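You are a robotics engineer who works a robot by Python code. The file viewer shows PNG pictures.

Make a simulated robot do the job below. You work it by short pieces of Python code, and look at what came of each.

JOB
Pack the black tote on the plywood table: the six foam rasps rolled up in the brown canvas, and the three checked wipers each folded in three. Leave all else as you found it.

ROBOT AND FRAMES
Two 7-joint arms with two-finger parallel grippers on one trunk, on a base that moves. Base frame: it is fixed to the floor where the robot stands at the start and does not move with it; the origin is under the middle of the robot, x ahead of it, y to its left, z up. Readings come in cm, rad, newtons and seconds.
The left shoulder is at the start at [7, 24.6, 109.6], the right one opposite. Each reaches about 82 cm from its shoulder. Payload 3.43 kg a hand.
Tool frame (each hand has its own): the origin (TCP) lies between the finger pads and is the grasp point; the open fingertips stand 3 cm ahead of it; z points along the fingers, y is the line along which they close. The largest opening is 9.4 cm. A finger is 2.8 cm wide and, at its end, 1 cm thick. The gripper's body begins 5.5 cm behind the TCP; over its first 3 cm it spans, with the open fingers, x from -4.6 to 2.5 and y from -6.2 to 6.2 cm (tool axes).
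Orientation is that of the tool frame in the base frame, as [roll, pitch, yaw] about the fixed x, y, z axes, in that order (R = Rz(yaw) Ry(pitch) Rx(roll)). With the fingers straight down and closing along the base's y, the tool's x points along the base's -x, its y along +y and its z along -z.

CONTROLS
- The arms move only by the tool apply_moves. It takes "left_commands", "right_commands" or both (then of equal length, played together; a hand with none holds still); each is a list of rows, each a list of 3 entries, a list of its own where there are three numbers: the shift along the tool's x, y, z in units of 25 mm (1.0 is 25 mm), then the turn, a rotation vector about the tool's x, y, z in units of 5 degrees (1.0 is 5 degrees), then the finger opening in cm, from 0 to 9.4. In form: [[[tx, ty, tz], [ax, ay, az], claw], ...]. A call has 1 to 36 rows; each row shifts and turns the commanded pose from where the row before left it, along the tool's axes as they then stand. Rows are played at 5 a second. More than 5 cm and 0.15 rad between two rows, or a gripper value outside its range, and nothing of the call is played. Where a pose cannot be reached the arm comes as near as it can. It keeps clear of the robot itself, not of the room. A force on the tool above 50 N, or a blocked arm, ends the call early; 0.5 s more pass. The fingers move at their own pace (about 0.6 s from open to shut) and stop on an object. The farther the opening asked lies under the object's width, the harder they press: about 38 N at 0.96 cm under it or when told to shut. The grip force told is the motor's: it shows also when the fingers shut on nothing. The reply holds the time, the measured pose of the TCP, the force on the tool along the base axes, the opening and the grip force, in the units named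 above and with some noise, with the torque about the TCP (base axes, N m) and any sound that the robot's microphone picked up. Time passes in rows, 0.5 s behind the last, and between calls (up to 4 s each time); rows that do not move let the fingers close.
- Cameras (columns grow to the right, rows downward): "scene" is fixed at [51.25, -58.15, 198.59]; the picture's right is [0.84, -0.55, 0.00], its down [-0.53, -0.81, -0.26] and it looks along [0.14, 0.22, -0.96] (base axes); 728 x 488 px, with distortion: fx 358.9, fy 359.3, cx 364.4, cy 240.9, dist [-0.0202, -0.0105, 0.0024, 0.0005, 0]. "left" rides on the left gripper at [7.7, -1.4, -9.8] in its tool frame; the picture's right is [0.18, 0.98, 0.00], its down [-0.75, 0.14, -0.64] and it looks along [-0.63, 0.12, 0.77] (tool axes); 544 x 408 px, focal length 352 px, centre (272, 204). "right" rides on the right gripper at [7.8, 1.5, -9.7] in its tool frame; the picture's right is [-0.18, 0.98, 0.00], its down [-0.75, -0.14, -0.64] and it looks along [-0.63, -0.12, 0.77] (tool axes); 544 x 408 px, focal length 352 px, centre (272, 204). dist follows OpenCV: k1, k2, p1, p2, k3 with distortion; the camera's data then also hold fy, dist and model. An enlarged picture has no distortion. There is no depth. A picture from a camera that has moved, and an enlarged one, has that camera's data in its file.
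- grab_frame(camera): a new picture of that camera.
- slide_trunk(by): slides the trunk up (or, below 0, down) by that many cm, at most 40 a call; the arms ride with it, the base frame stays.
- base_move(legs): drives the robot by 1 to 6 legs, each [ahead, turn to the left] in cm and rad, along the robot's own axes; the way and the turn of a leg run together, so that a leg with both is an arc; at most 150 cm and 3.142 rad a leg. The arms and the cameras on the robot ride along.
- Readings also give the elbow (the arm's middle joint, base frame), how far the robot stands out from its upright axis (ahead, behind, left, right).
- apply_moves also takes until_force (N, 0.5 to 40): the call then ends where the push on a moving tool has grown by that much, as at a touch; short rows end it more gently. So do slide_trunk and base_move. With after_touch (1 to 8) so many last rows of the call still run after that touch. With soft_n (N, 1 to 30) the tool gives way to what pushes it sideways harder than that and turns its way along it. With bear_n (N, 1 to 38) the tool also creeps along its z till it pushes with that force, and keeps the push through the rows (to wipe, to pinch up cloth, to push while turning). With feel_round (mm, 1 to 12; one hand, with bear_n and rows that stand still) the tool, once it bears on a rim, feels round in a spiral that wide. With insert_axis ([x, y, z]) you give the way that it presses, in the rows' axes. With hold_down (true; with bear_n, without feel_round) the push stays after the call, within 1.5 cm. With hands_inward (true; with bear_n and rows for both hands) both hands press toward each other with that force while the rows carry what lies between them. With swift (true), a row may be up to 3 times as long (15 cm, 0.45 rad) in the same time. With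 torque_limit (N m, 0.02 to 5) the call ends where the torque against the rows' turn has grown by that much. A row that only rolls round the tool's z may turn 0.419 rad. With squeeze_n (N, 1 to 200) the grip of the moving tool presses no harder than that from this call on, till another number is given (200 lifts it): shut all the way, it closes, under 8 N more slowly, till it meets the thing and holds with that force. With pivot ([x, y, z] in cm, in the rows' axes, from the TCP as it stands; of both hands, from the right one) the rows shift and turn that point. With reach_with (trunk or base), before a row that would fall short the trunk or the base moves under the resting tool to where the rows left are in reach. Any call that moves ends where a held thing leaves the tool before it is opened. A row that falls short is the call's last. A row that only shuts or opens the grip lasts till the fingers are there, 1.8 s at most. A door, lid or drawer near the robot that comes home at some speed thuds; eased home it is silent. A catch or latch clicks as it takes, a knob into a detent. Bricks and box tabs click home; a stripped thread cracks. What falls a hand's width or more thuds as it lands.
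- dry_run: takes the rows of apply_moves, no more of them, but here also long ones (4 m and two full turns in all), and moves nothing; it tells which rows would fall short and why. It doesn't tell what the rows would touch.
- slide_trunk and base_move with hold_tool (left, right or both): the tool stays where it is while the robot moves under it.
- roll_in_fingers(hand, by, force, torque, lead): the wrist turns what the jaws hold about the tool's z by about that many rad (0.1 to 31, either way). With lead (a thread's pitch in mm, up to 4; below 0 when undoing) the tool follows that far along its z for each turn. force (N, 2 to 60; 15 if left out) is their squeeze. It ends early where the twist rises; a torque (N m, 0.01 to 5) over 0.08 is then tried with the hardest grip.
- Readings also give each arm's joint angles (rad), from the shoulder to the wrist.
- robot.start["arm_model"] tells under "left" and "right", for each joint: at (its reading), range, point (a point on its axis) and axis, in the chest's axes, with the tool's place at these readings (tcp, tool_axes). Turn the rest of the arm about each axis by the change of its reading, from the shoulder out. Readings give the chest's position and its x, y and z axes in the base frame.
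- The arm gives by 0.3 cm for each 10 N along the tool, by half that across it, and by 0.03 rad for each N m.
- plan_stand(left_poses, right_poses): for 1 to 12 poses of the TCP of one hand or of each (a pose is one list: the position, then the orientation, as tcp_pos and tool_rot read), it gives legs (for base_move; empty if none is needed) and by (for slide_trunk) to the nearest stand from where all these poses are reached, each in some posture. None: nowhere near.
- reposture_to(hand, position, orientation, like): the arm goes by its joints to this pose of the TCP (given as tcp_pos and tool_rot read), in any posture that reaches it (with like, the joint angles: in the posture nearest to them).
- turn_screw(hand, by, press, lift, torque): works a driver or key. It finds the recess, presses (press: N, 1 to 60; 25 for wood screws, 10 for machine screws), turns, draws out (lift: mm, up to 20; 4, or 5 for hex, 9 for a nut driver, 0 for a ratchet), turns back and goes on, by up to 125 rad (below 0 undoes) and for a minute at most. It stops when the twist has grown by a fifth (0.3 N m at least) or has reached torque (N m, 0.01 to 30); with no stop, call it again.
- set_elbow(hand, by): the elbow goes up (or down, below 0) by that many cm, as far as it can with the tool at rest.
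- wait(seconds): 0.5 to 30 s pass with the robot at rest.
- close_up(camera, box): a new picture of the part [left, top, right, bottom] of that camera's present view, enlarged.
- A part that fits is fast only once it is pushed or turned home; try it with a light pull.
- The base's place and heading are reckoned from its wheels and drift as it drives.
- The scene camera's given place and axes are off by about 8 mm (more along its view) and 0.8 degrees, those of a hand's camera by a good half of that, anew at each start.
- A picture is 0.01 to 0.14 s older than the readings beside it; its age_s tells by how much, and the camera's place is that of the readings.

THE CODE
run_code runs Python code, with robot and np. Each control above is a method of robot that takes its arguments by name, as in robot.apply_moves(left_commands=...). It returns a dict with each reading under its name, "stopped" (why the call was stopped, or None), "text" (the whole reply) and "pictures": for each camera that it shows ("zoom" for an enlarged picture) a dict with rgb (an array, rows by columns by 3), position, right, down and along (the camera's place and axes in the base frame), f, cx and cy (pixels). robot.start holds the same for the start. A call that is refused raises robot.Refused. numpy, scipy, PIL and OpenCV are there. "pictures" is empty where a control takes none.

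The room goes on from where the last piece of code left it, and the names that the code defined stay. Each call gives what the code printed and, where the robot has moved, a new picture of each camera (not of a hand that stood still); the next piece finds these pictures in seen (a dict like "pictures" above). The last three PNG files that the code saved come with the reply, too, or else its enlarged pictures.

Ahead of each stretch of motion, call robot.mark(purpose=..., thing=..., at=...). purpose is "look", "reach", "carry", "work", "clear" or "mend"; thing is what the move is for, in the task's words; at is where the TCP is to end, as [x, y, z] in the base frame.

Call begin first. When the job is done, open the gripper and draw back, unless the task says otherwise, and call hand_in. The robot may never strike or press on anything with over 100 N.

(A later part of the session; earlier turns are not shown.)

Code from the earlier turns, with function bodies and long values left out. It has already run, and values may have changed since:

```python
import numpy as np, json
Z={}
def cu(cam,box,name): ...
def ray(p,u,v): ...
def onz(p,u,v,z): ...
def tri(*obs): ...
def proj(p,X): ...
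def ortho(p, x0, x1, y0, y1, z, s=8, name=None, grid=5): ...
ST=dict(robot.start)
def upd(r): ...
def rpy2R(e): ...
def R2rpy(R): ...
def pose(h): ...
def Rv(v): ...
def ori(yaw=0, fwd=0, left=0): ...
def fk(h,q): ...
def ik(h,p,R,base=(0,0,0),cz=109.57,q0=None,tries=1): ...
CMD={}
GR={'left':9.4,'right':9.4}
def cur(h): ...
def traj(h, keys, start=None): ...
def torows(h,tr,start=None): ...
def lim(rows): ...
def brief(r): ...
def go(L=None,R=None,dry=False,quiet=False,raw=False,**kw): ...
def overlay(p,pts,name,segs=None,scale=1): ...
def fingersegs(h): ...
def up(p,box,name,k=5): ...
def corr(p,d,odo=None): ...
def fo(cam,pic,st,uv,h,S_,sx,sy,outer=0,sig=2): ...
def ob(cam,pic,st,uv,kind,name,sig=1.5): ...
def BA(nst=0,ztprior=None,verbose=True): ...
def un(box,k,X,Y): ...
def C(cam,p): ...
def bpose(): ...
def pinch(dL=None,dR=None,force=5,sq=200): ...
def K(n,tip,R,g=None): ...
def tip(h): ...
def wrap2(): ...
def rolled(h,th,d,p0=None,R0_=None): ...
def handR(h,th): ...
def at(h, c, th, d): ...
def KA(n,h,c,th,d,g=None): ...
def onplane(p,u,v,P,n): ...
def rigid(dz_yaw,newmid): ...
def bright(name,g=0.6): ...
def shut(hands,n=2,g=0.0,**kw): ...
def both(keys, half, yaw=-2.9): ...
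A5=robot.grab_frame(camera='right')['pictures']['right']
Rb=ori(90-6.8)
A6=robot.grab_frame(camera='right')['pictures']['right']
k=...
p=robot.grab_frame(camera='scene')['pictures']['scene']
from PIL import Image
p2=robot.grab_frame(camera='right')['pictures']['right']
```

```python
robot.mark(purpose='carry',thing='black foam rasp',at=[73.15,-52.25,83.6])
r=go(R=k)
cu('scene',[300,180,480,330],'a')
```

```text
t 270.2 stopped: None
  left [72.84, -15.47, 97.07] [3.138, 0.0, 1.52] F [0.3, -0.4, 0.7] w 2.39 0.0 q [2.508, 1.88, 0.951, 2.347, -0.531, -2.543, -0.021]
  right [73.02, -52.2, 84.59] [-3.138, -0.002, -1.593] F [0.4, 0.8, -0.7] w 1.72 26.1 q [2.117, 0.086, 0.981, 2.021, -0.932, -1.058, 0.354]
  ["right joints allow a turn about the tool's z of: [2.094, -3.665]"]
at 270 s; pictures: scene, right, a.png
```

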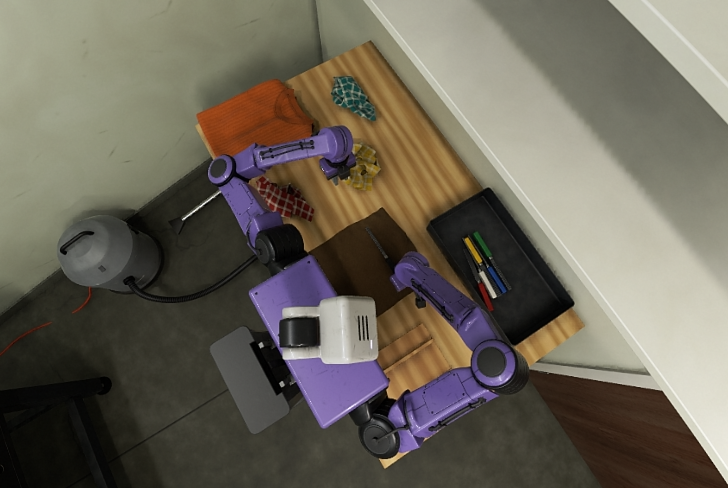

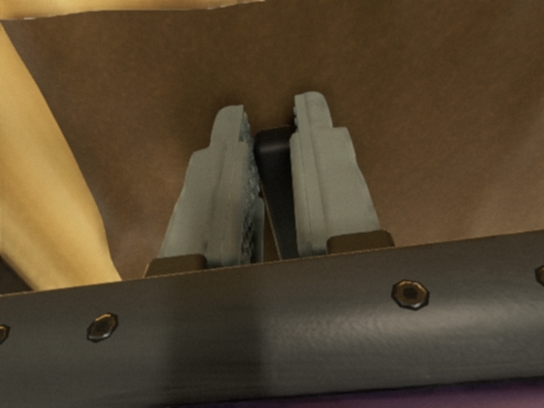

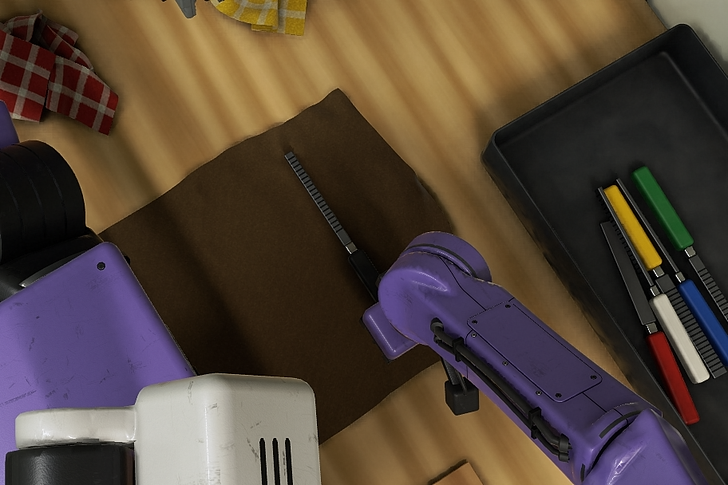

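```python
Rp=ori(88.7)
r=go(R=[K(4,(73.15,-52.25,80.55),Rp)],until_force=3)
print(tip('right'),ST['right_ft_force'],ST.get('right_ft_torque'))
p=cu('scene',[340,195,440,285],'a')
print(onz(C('scene',p),*[0,0],81))
```

```text
t 271.5 stopped: None
  left [72.85, -15.47, 97.07] [3.138, 0.0, 1.52] F [0.1, -0.5, 0.6] w 2.39 0.0 q [2.508, 1.88, 0.951, 2.347, -0.531, -2.543, -0.021]
  right [73.05, -52.22, 83.58] [-3.138, -0.002, -1.593] F [0.2, 0.7, -0.3] w 1.72 26.9 q [2.101, 0.07, 0.963, 2.012, -0.958, -1.035, 0.358]
  ["right joints allow a turn about the tool's z of: [2.094, -3.665]"]
[ 73.06 -52.23  80.58] [0.2, 0.7, -0.3] None
[ 67.65 -11.96  81.  ]
at 272 s; pictures: scene, right, a.png
```

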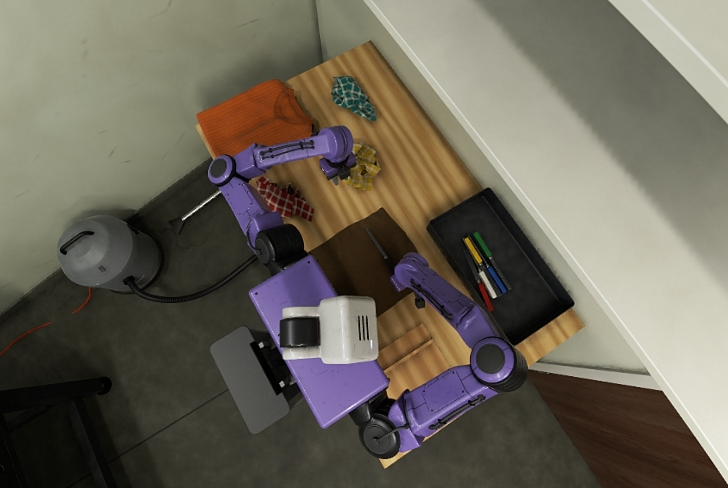

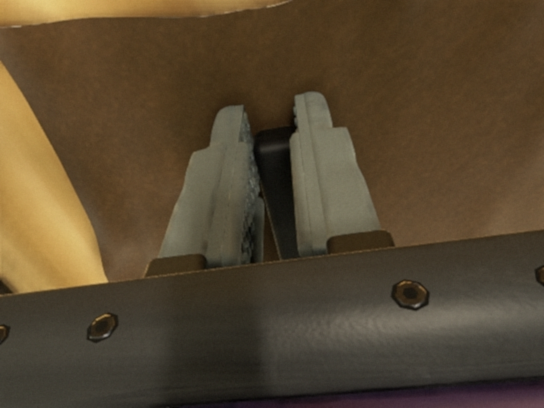

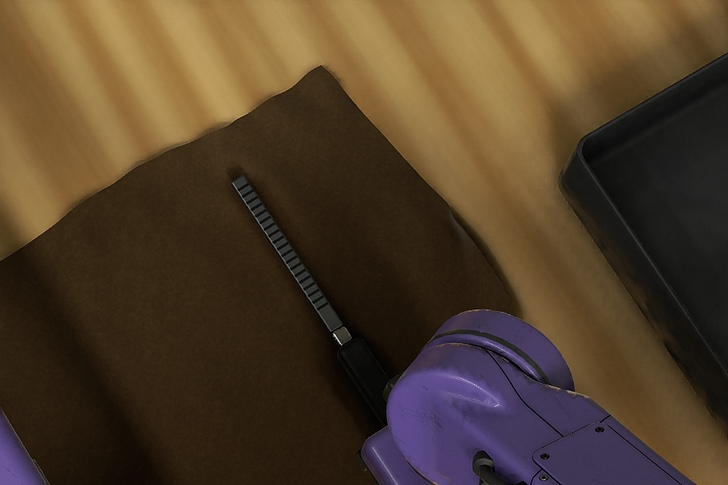

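```python
p=cu('scene',[440,215,530,320],'a'); q=C('scene',p)
ortho(q,87,109,-80,-48,81.8,s=30,name='o',grid=2)
p=Z['a']
q2=C('scene',cu('scene',[340,195,440,285],'b'))
print(onz(q2,237,179,81.0),onz(q2,341,333,81.0))
```

```text
[ 73.76 -30.49  81.  ] [ 73.61 -42.34  81.  ]
at 272 s; pictures: a.png, o.png, b.png
```

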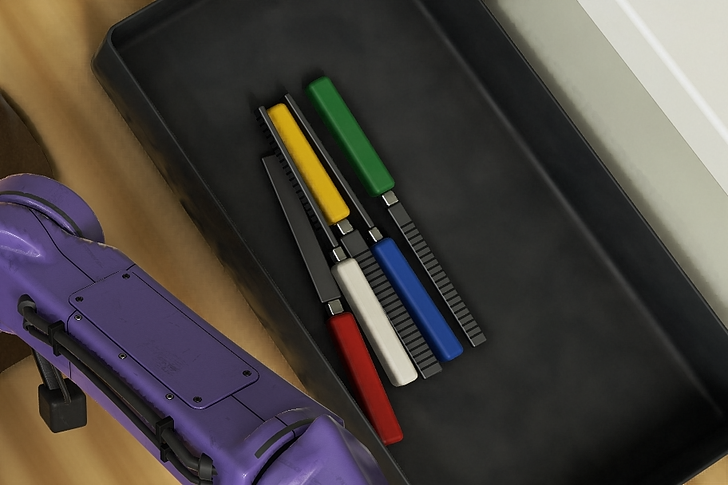

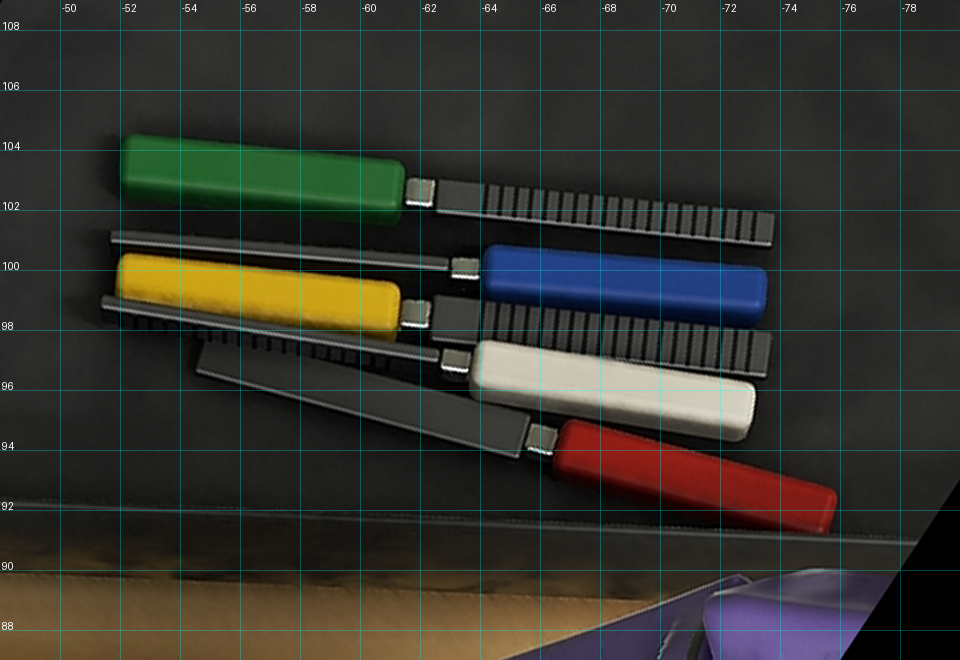

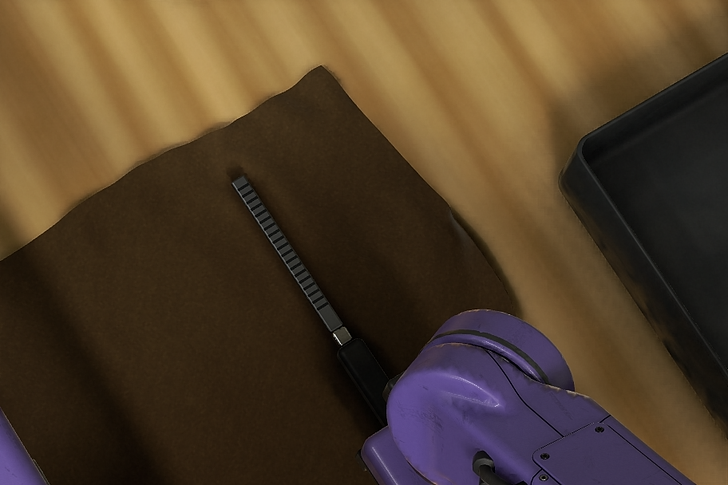

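```python
Rg=Rv([0,0,np.radians(-5.4)])@ori(90,0,12)
kk=[K(1,(73.15,-52.25,80.55),Rp,2.6),K(2,(73.15,-52.25,84.5),Rp,2.6),K(3,(77,-53,91),Rp,2.6),K(5,(93,-57,92),Rv([0,0,np.radians(-4)])@ori(90,0,8),2.6),K(3,(102.5,-58.5,89),Rg,2.6),K(2,(103.15,-58.5,84.5),Rg,2.6)]
go(R=kk+[K(2,(103.15,-58.5,81.1),Rg,2.6)],dry=True)
Rg2=Rv([0,0,np.radians(-1.3)])@ori(90,0,12)
go(R=kk+[K(2,(103.15,-58.5,81.1),Rg,2.6),K(3,(102.5,-58.5,91),Rg),K(6,(82,-45,92),Rg2),K(4,(71,-37.5,87),Rg2),K(2,(70.7,-37.1,80.8),Rg2)],dry=True)
```

```text
{'right_commands': array([3.96, 0.03])} 18 every row is in reach
{'right_commands': array([5.3 , 0.03])} 33 every row is in reach
at 272 s; pictures: scene
```

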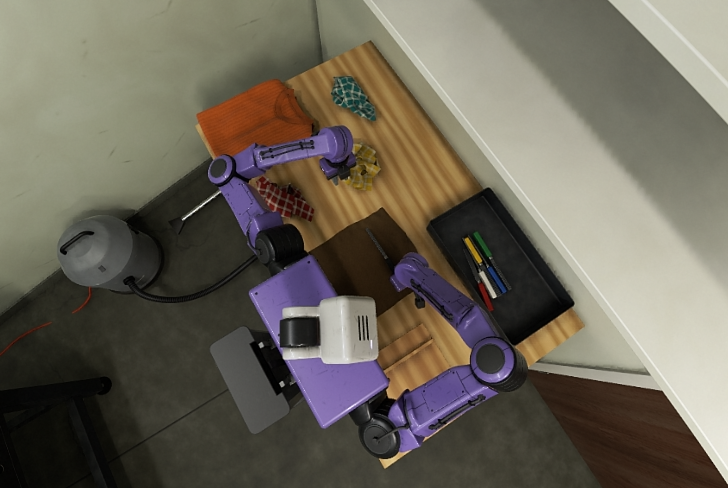

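```python
robot.mark(purpose='reach',thing='green foam rasp',at=[103.15,-59.1,84.0])
kk[0]=K(2,(73.15,-52.25,80.55),Rp,2.6)
r=go(R=kk)
q=C('right',r['pictures']['right'])
ortho(q,96,108,-66,-52,81.9,s=50,name='o',grid=1)
print(tip('right'))
```

```text
t 276.2 stopped: None
  left [72.84, -15.48, 97.07] [3.138, 0.0, 1.52] F [0.0, -0.5, 0.5] w 2.39 0.0 q [2.506, 1.878, 0.955, 2.346, -0.525, -2.546, -0.017]
  right [102.97, -59.07, 87.51] [-3.14, 0.213, -1.662] F [0.7, 1.2, 0.0] w 2.62 0.1 q [1.723, 0.129, 1.101, 0.878, -0.583, -1.414, -0.49]
  ["right joints allow a turn about the tool's z of: [3.84, -2.618]"]
Traceback (most recent call last):
  File "code111", line 4, in <module>
    q=C('right',r['pictures']['right'])
                ~~~~~~~~~~~~~^^^^^^^^^
KeyError: 'right'
at 276 s; pictures: scene, right
```

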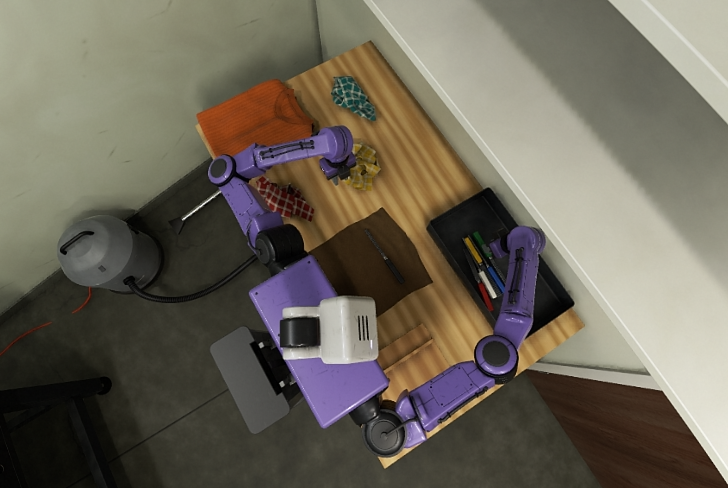

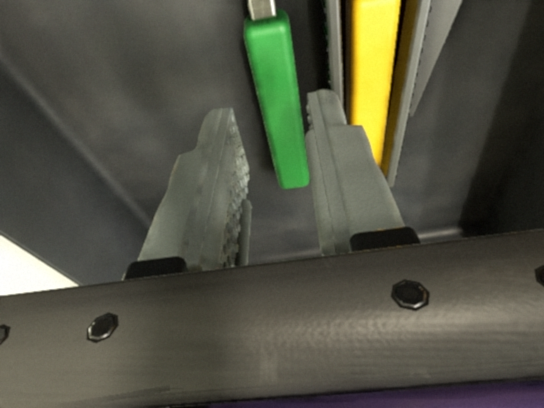

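```python
q=C('right',seen['right'])
ortho(q,96,108,-66,-50,81.9,s=50,name='o',grid=1)
print(tip('right'))
for uv in[(246,22),(288,15),(279,186),(310,184),(331,60),(342,60)]: print(uv,onz(q,*uv,81.8),onz(q,*uv,82.2))
```

```text
[103.03 -58.44  84.58]
(246, 22) [103.24 -61.53  81.8 ] [103.18 -61.71  82.2 ]
(288, 15) [101.7  -61.34  81.8 ] [101.69 -61.51  82.2 ]
(279, 186) [104.42 -52.27  81.8 ] [104.32 -52.73  82.2 ]
(310, 184) [102.68 -51.89  81.8 ] [102.64 -52.35  82.2 ]
(331, 60) [100.45 -59.14  81.8 ] [100.47 -59.38  82.2 ]
(342, 60) [100.02 -59.01  81.8 ] [100.05 -59.26  82.2 ]
at 276 s; pictures: o.png
```

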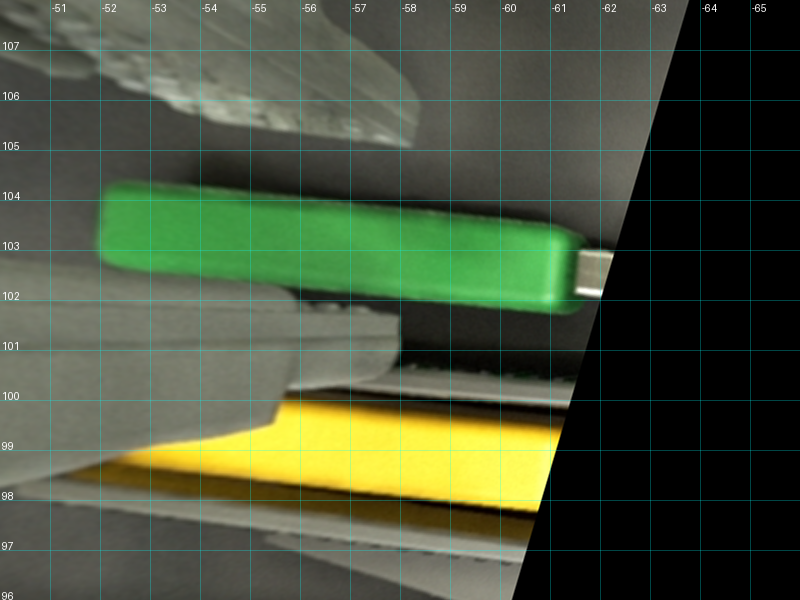

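```python
r=go(R=[K(3,(103.25,-58.5,81.15),Rg,2.6)],until_force=5)
print(tip('right'))
if not r['stopped']: shut(['right'],n=2,squeeze_n=30)
```

```text
t 278.0 stopped: None
  left [72.86, -15.47, 97.06] [3.138, 0.0, 1.52] F [0.0, -0.7, 0.6] w 2.39 0.1 q [2.506, 1.878, 0.955, 2.346, -0.525, -2.546, -0.017]
  right [103.16, -59.08, 84.21] [-3.14, 0.213, -1.662] F [0.1, 0.8, 0.3] w 2.62 0.0 q [1.665, 0.106, 1.079, 0.834, -0.606, -1.36, -0.536]
  ["right joints allow a turn about the tool's z of: [3.84, -2.618]"]
[103.22 -58.45  81.28]
[('right', 1.72, 27.1, [-0.2, 0.8, 0.4])] None
at 279 s; pictures: scene, right
```

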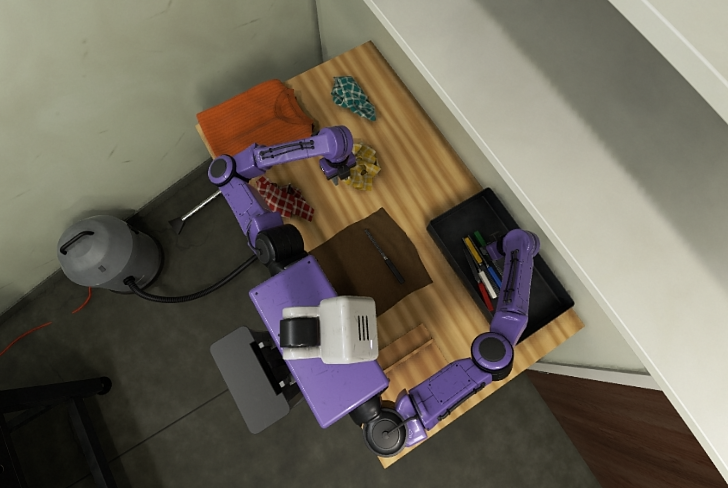

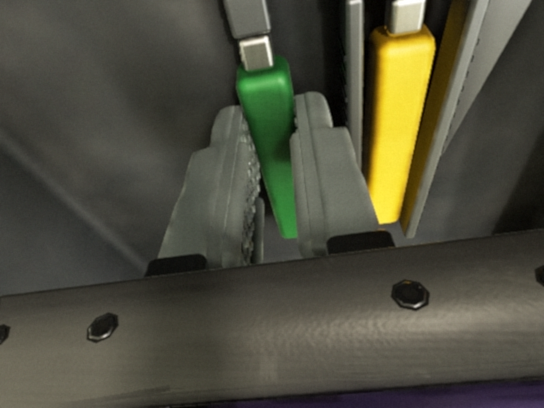

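```python
robot.mark(purpose='carry',thing='green foam rasp',at=[70.8,-37.7,83.9])
Rg2=Rv([0,0,np.radians(-1.3)])@ori(90,0,12)
r=go(R=[K(3,(103.0,-58.5,89),Rg),K(2,(98,-56,92.5),Rg),K(5,(82,-45,92),Rg2),K(4,(71.2,-37.6,86),Rg2),K(2,(70.85,-37.1,82.0),Rg2)],quiet=True)
r=go(R=[K(2,(70.85,-37.1,80.9),Rg2)],until_force=3)
print(tip('right'))
q=C('scene',cu('scene',[340,205,440,305],'a'))
```

```text
t 283.8 stopped: stopped in row 2 (right hand): the force on the tool changed by as much as was asked; the commanded pose now lies on the row's line, as far along as the tool got
  left [72.84, -15.46, 97.06] [3.138, 0.0, 1.52] F [0.1, -0.8, 0.6] w 2.39 0.2 q [2.506, 1.878, 0.956, 2.346, -0.524, -2.546, -0.017]
  right [70.78, -37.65, 84.11] [-3.138, 0.213, -1.59] F [0.3, 1.2, 1.5] w 1.72 26.9 q [2.066, -0.248, 1.068, 1.735, -0.915, -0.841, 0.367]
  ["right joints allow a turn about the tool's z of: [0.524, -3.665]", "stopped in row 2 (right hand): the force on the tool changed by as much as was asked; the commanded pose now lies on the row's line, as far along as the tool got"]
[ 70.8  -37.02  81.18]
at 284 s; pictures: scene, right, a.png
```

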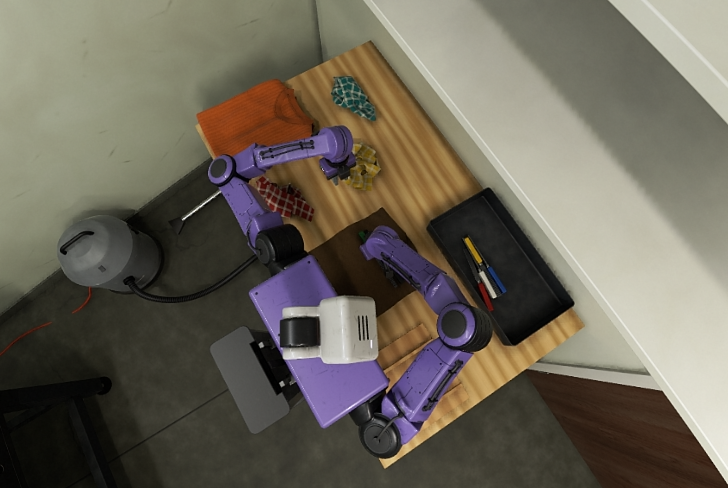

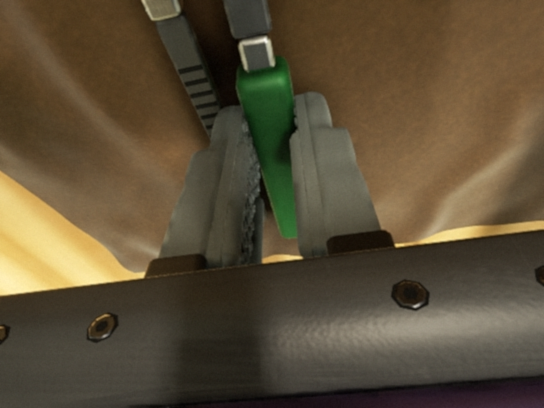

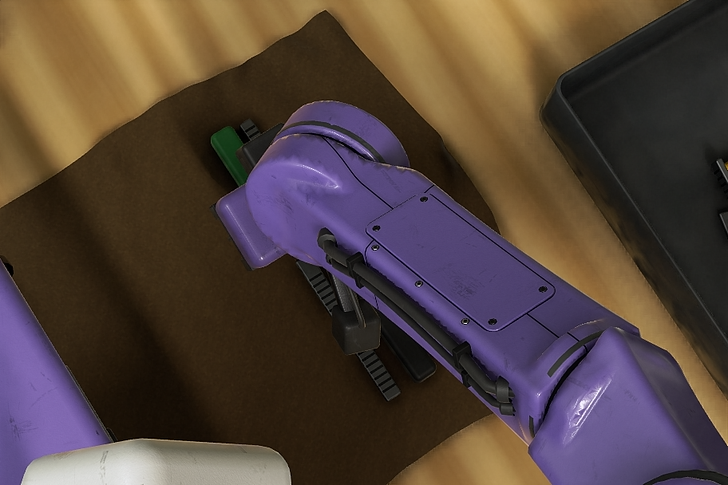

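```python
robot.mark(purpose='reach',thing='red foam rasp',at=[92.7,-74.7,84.0])
Rr=Rv([0,0,np.radians(-13)])@ori(90,-13)
t0=tip('right')
tr=np.array([92.0,-74.4,81.0])
kk=[K(2,t0,Rg2,2.4),K(2,t0+[0,-0.7,3.5],Rg2,2.4),K(3,(76,-44,91),Rv([0,0,np.radians(-3)])@ori(90,-2,8),2.5),K(6,(90,-68,93),Rv([0,0,np.radians(-11)])@ori(90,-11,0),2.6),K(3,tr-Rr[:,2]*9.5+[0.6,0,0],Rr,2.6),K(2,tr-Rr[:,2]*4.0+[0.4,0,0],Rr,2.6)]
go(R=kk,dry=True)
r=go(R=kk)
q=C('right',robot.grab_frame(camera='right')['pictures']['right'])
ortho(q,87,99,-80,-64,81.8,s=50,name='o',grid=1)
print(tip('right'))
```

```text
{'right_commands': array([5.23, 0.04])} 18 every row is in reach
Traceback (most recent call last):
  File "code115", line 7, in <module>
    r=go(R=kk)
  File "code10", line 46, in go
    r=upd(robot.apply_moves(**a,**kw)); PIC.update(r['pictures'])
          ~~~~~~~~~~~~~~~~~^^^^^^^^^^
Refused: row 10 steps farther than a row can; nothing moved
at 284 s; pictures: scene
```

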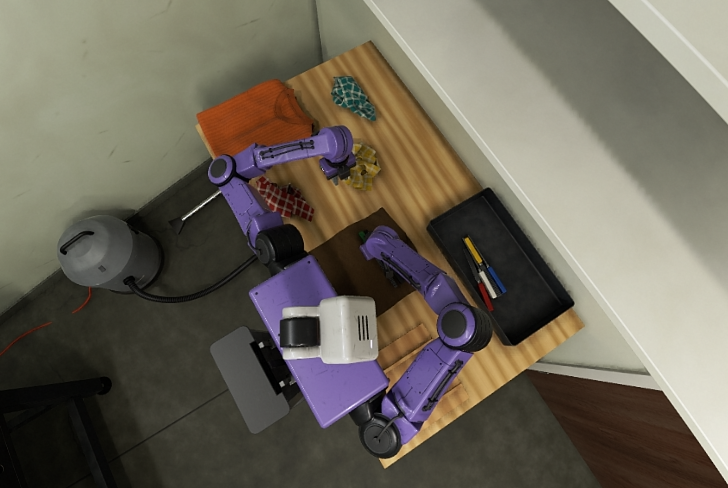

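```python
kk[3]=(7,)+kk[3][1:]
r=go(R=kk)
q=C('right',robot.grab_frame(camera='right')['pictures']['right'])
ortho(q,87,99,-80,-64,81.8,s=50,name='o',grid=1)
print(tip('right'))
```

```text
t 288.2 stopped: None
  left [72.84, -15.47, 97.07] [3.138, 0.0, 1.52] F [0.1, -0.3, 0.8] w 2.39 0.1 q [2.508, 1.878, 0.953, 2.346, -0.529, -2.545, -0.019]
  right [93.81, -74.86, 87.89] [2.916, -0.007, -1.799] F [0.4, 0.5, 0.3] w 2.71 0.1 q [1.939, 0.524, 0.895, 1.354, -0.478, -1.62, -0.297]
  ["right joints allow a turn about the tool's z of: [4.189, -3.491]"]
[ 93.15 -74.73  84.97]
at 288 s; pictures: scene, right, o.png
```

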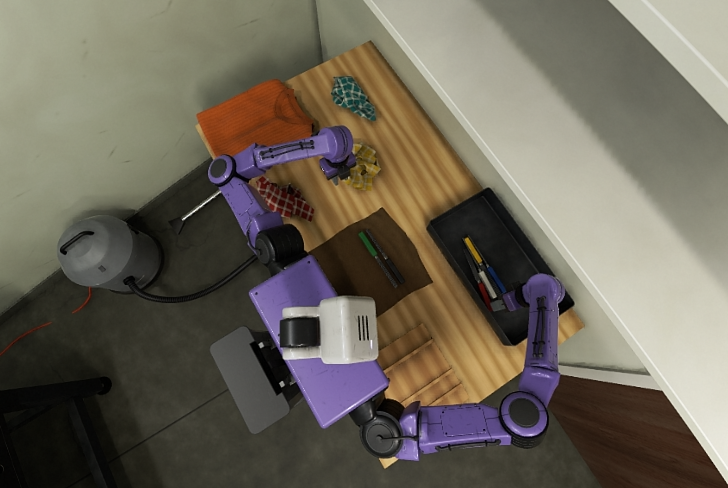

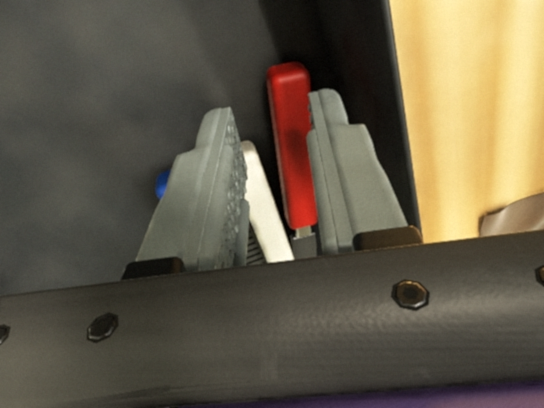

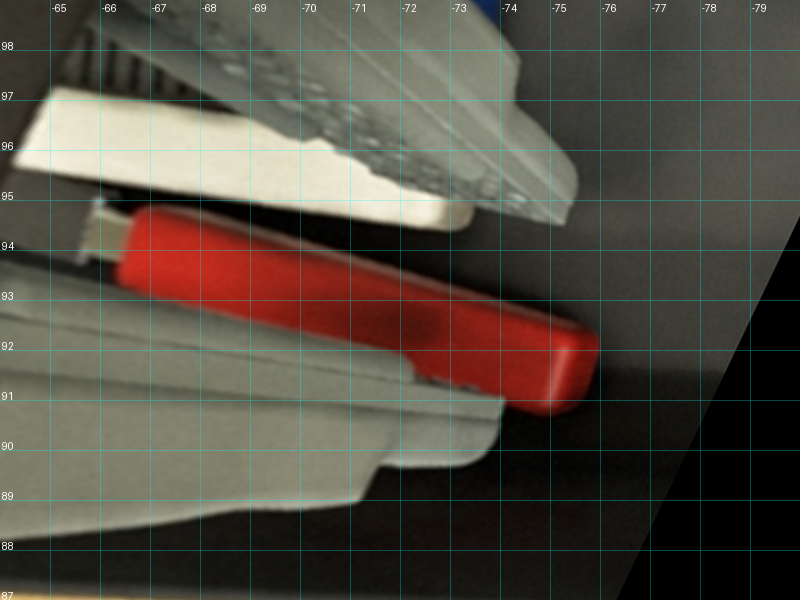

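```python
p=cu('right',[250,0,450,150],'a'); bright('a',0.5)
for uv in[(389,0),(400,100),(419,228),(380,0),(391,100)]: print(uv,onz(q,*uv,88.0))
for uv in[(318,0),(328,50),(335,80)]: print(uv,onz(q,*uv,80.3))
```

```text
(389, 0) [ 89.31 -78.24  88.  ]
(400, 100) [ 89.52 -75.49  88.  ]
(419, 228) [ 89.78 -69.67  88.  ]
(380, 0) [ 89.52 -78.34  88.  ]
(391, 100) [ 89.78 -75.63  88.  ]
(318, 0) [ 88.95 -77.04  80.3 ]
(328, 50) [ 89.19 -74.85  80.3 ]
(335, 80) [ 89.31 -73.32  80.3 ]
at 288 s; pictures: a.png
```

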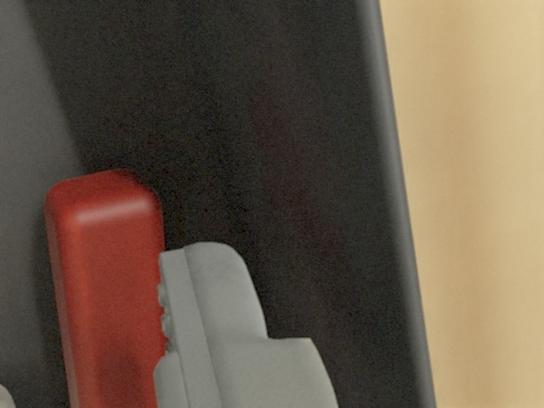

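```python
tr=np.array([91.9,-74.45,80.9])
r=go(R=[K(2,tr-Rr[:,2]*1.6+[-0.05,0,0],Rr,2.35),K(2,tr,Rr,2.35)],until_force=4)
print(tip('right'))
```

```text
t 290.5 stopped: None
  left [72.85, -15.48, 97.07] [3.138, 0.0, 1.52] F [0.1, -0.4, 0.6] w 2.39 0.2 q [2.506, 1.878, 0.955, 2.346, -0.525, -2.545, -0.017]
  right [92.43, -74.69, 83.86] [2.916, -0.007, -1.799] F [0.4, 0.3, 0.6] w 2.32 0.0 q [1.88, 0.543, 0.887, 1.408, -0.571, -1.518, -0.302]
  ["right joints allow a turn about the tool's z of: [4.189, -2.967]"]
[ 91.77 -74.56  80.94]
at 290 s; pictures: scene, right
```

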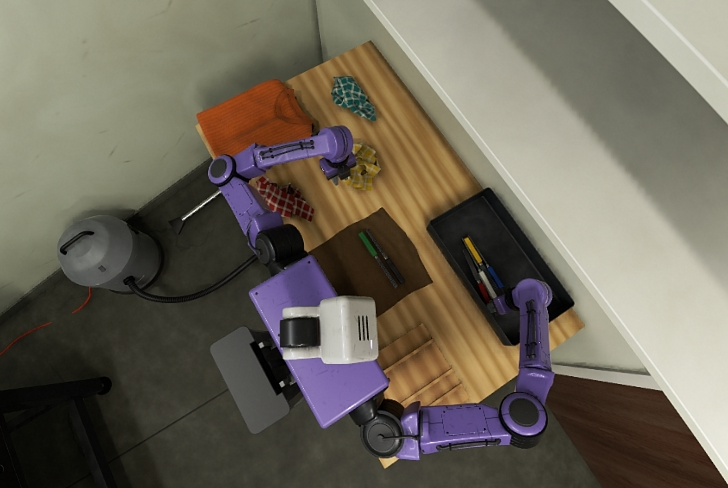

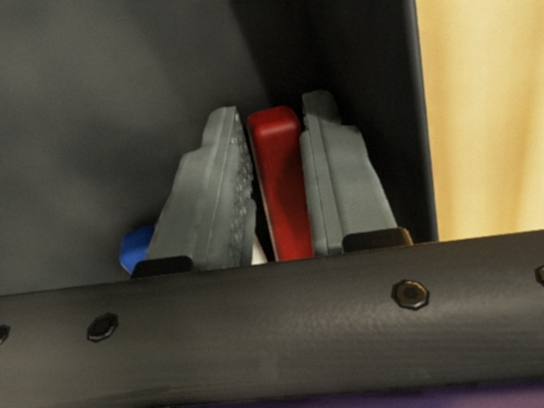

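```python
shut(['right'],n=2,squeeze_n=30)
q=C('scene',cu('scene',[335,205,445,315],'a'))
ortho(q,58,86,-59,-24,81.2,s=25,name='o',grid=2)
q=C('scene',cu('scene',[440,215,530,320],'b'))
```

```text
[('right', 1.73, 26.3, [0.5, 0.3, 0.9])] None
at 291 s; pictures: scene, right, a.png, o.png, b.png
```

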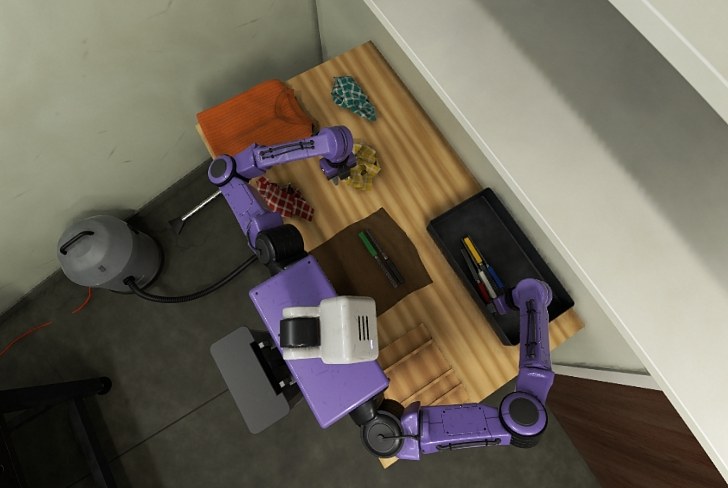

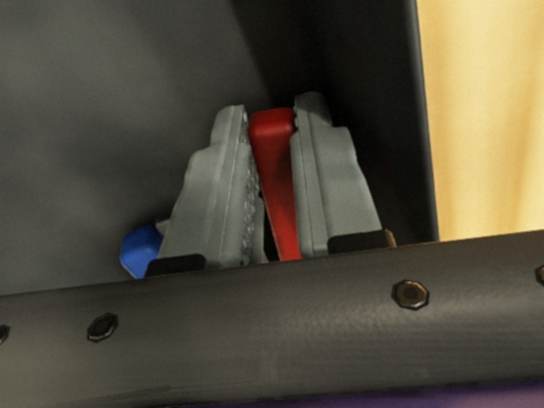

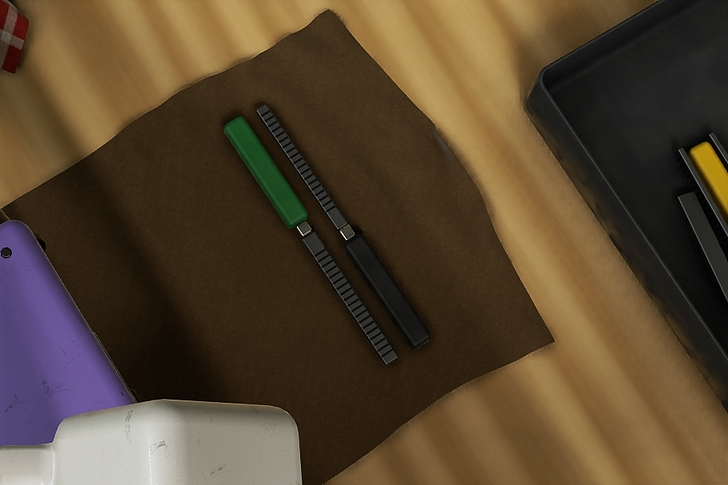

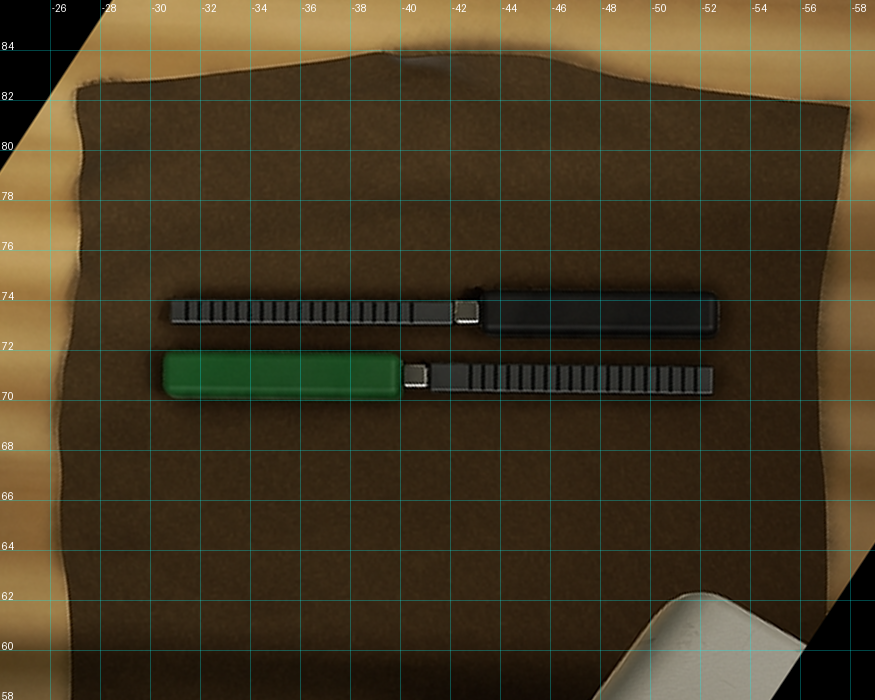

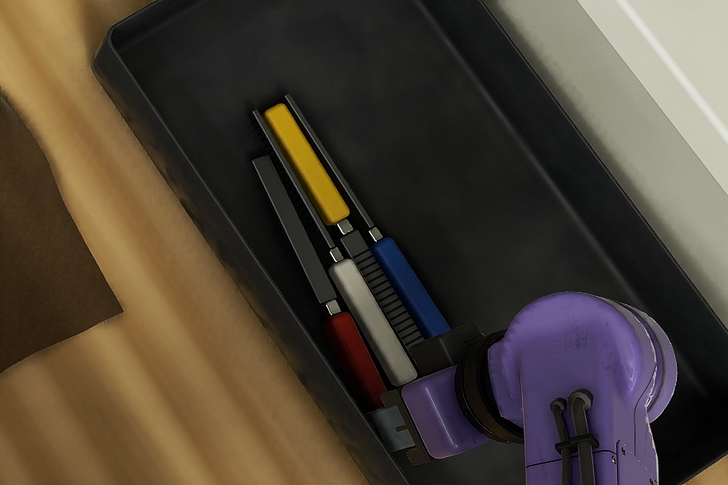

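```python
robot.mark(purpose='carry',thing='red foam rasp',at=[67.9,-51.4,83.8])
t0=tip('right'); Rp=ori(89.3)
kk=[K(2,t0+[0.3,0,2.5],Rr),K(3,t0+[1.6,0,10],Rr),K(2,(90,-71,93.5),Rv([0,0,np.radians(-10)])@ori(90,-9)),K(5,(75,-57,92),Rv([0,0,np.radians(-2)])@ori(90,-1)),K(3,(68.3,-51.7,86),Rp),K(2,(67.95,-51.45,81.9),Rp)]
go(R=kk,dry=True)
r=go(R=kk,quiet=True)
q=C('scene',cu('scene',[335,205,445,315],'a'))
print(tip('right'),ST['right_ft_force'],ST['right_gripper_width'])
q=C('scene',cu('scene',[440,215,530,320],'b'))
ortho(q,87,109,-80,-48,81.8,s=30,name='o',grid=2)
```

```text
{'right_commands': array([4.65, 0.04])} 17 every row is in reach
[ 67.86 -51.45  81.92] [0.5, 0.7, -0.7] 1.73
at 295 s; pictures: scene, right, a.png, b.png, o.png
```

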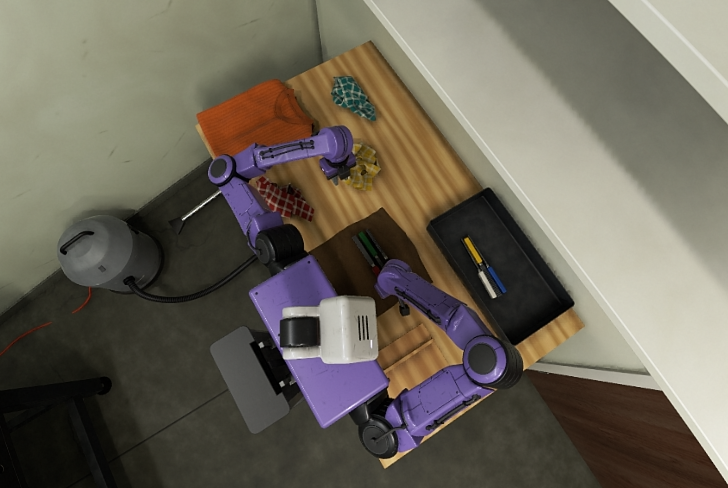

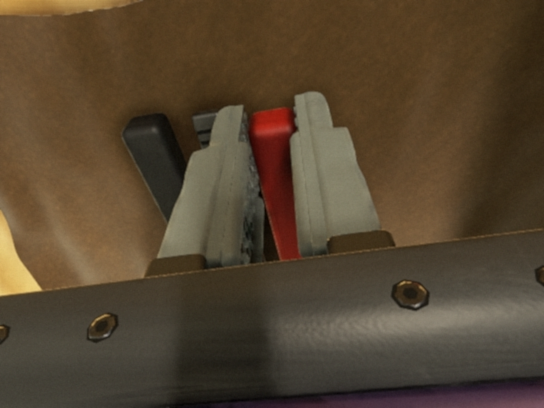

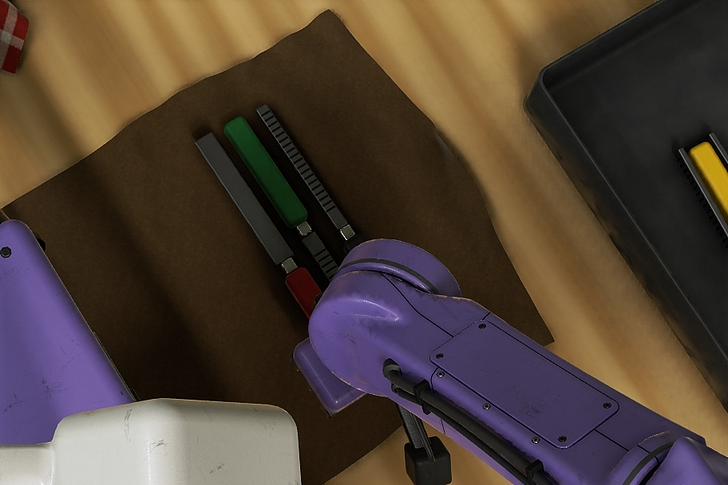

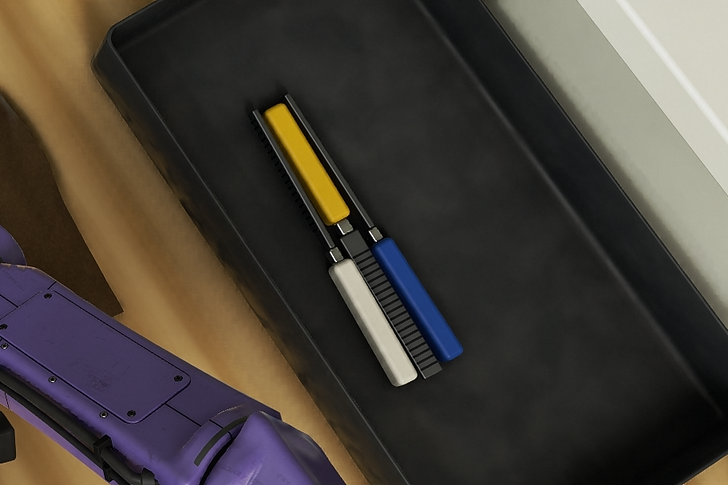

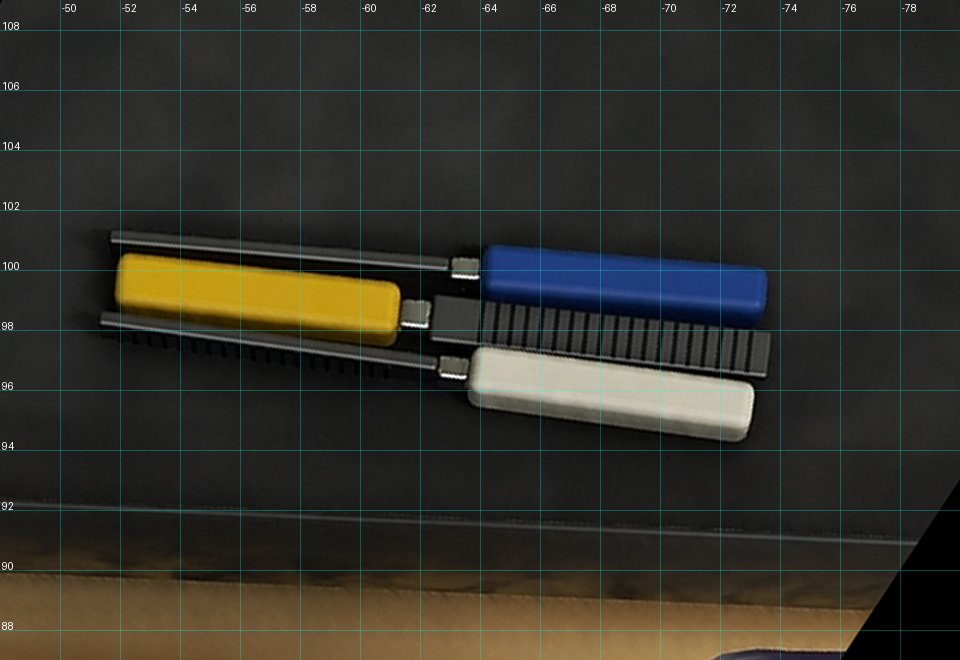

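```python
r=go(R=[K(3,(67.95,-51.45,80.6),Rp)],until_force=3,quiet=True)
t0=tip('right'); print(t0,r['stopped'])
robot.mark(purpose='work',thing='three foam rasps, slid together on the canvas',at=[70.7,-44.8,83.6])
kk=[K(2,t0,Rp,2.4),K(2,t0+[0,0.3,2.3],Rp,2.4),K(3,(70.6,-45,83.6),Rp,8.6),K(1,(70.7,-44.8,83.0),Rp,8.6)]
r=go(R=kk)
q=C('right',robot.grab_frame(camera='right')['pictures']['right'])
ortho(q,63,78,-52,-34,81.6,s=45,name='o',grid=1)
print(tip('right'))
```

```text
[ 67.89 -51.45  80.62] None
t 298.7 stopped: None
  left [72.85, -15.47, 97.06] [3.138, 0.0, 1.52] F [0.2, -1.0, 0.4] w 2.39 0.1 q [2.506, 1.876, 0.955, 2.346, -0.525, -2.546, -0.017]
  right [70.68, -44.79, 86.01] [-3.142, -0.003, -1.586] F [0.1, 0.3, -0.2] w 8.6 0.1 q [2.119, -0.126, 1.093, 1.859, -0.801, -1.119, 0.419]
  ["right joints allow a turn about the tool's z of: [1.047, -3.84]"]
[ 70.68 -44.8   83.01]
at 299 s; pictures: scene, right, o.png
```

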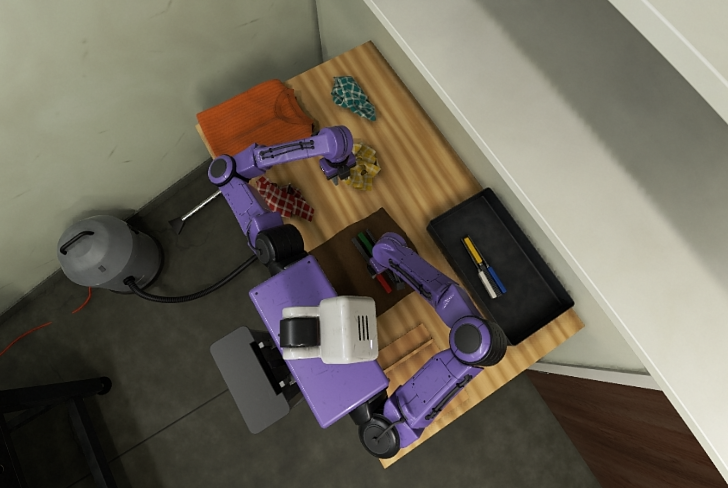

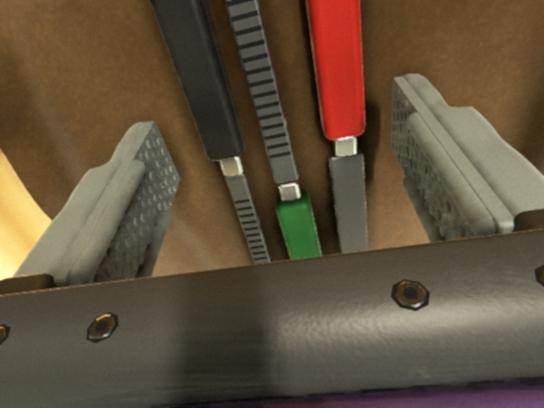

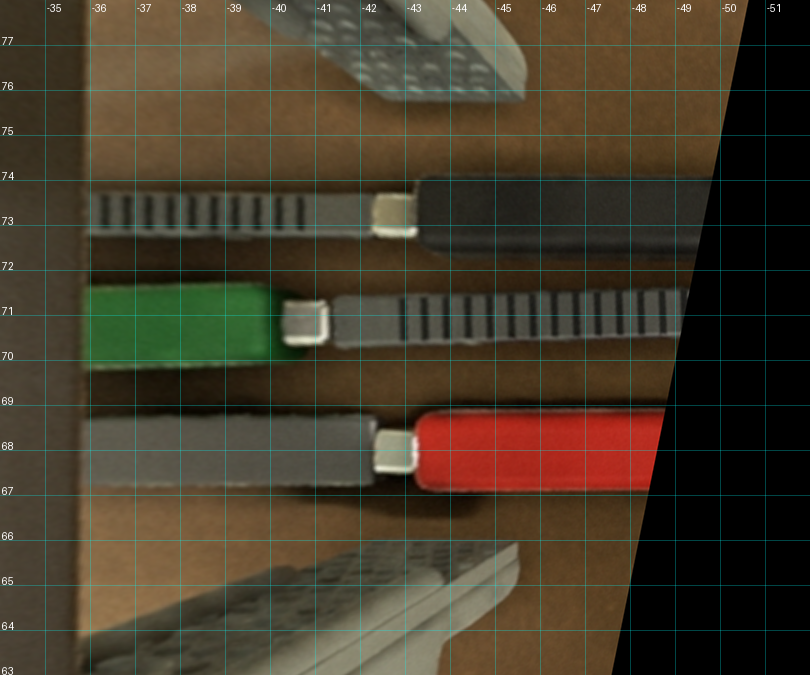

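```python
tq=(70.75,-44.8,80.55)
r=go(R=[K(2,tq,Rp,8.0),K(6,tq,Rp,4.7),K(1,tq,Rp,4.7)],squeeze_n=12)
q=C('scene',cu('scene',[335,205,445,315],'a'))
```

```text
t 302.7 stopped: None
  left [72.84, -15.47, 97.07] [3.138, 0.0, 1.52] F [-0.2, -1.2, 0.6] w 2.39 0.0 q [2.506, 1.878, 0.955, 2.346, -0.525, -2.545, -0.017]
  right [70.71, -44.85, 83.51] [3.14, -0.005, -1.585] F [-0.2, 0.5, 0.2] w 4.9 7.2 q [2.082, -0.161, 1.044, 1.843, -0.848, -1.065, 0.415]
  ["right joints allow a turn about the tool's z of: [1.047, -3.84]"]
at 303 s; pictures: scene, right, a.png
```

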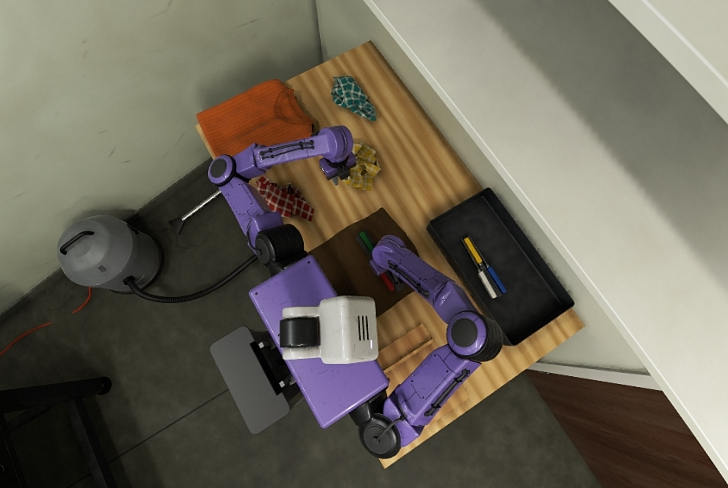

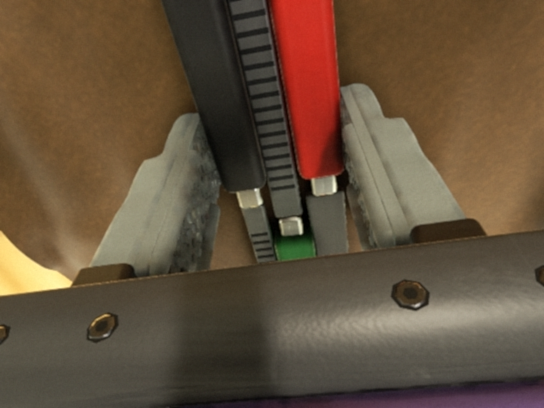

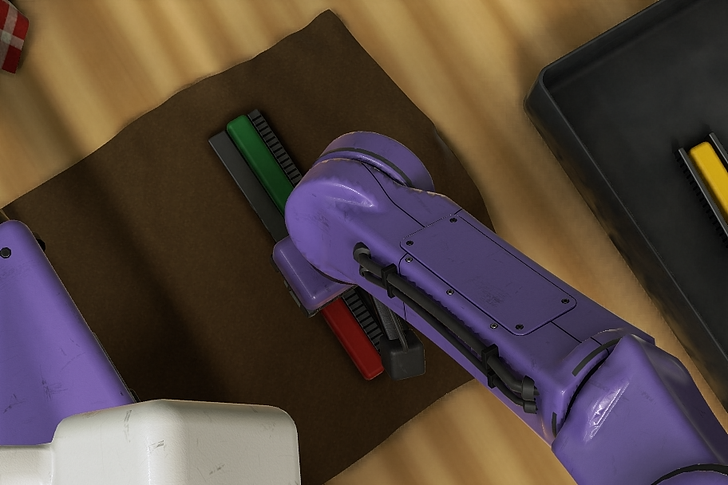

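```python
robot.mark(purpose='reach',thing='white, yellow and blue foam rasps',at=[97.75,-66.3,83.9])
Rt=ori(84)
t0=np.array(tq)
kk=[K(2,t0,Rp,6.2),K(2,t0+[0,0,4],Rp,6.2),K(3,(77,-50,91.5),Rp,6.2),K(5,(92,-62.5,93),Rt,6.2),K(2,(97.4,-66.1,89.5),Rt,6.2),K(2,(97.85,-66.3,84.5),Rt,6.2)]
go(R=kk,dry=True)
r=go(R=kk,squeeze_n=20)
q=C('right',robot.grab_frame(camera='right')['pictures']['right'])
ortho(q,91,105,-74,-56,82.0,s=45,name='o',grid=1)
print(tip('right'))
q=C('scene',cu('scene',[335,205,445,315],'a'))
ortho(q,58,86,-59,-24,81.4,s=25,name='o2',grid=2)
```

```text
{'right_commands': array([4.23, 0.02])} 16 every row is in reach
t 306.7 stopped: None
  left [72.86, -15.48, 97.06] [3.138, 0.0, 1.52] F [-0.3, -0.9, 0.5] w 2.39 0.0 q [2.506, 1.876, 0.958, 2.346, -0.522, -2.546, -0.016]
  right [97.78, -66.46, 87.58] [3.14, -0.002, -1.675] F [0.2, 0.2, 0.2] w 6.19 0.1 q [1.876, 0.34, 1.0, 1.286, -0.719, -1.463, -0.283]
  ["right joints allow a turn about the tool's z of: [4.014, -2.967]"]
[ 97.77 -66.47  84.58]
at 307 s; pictures: scene, right, o.png, a.png, o2.png
```

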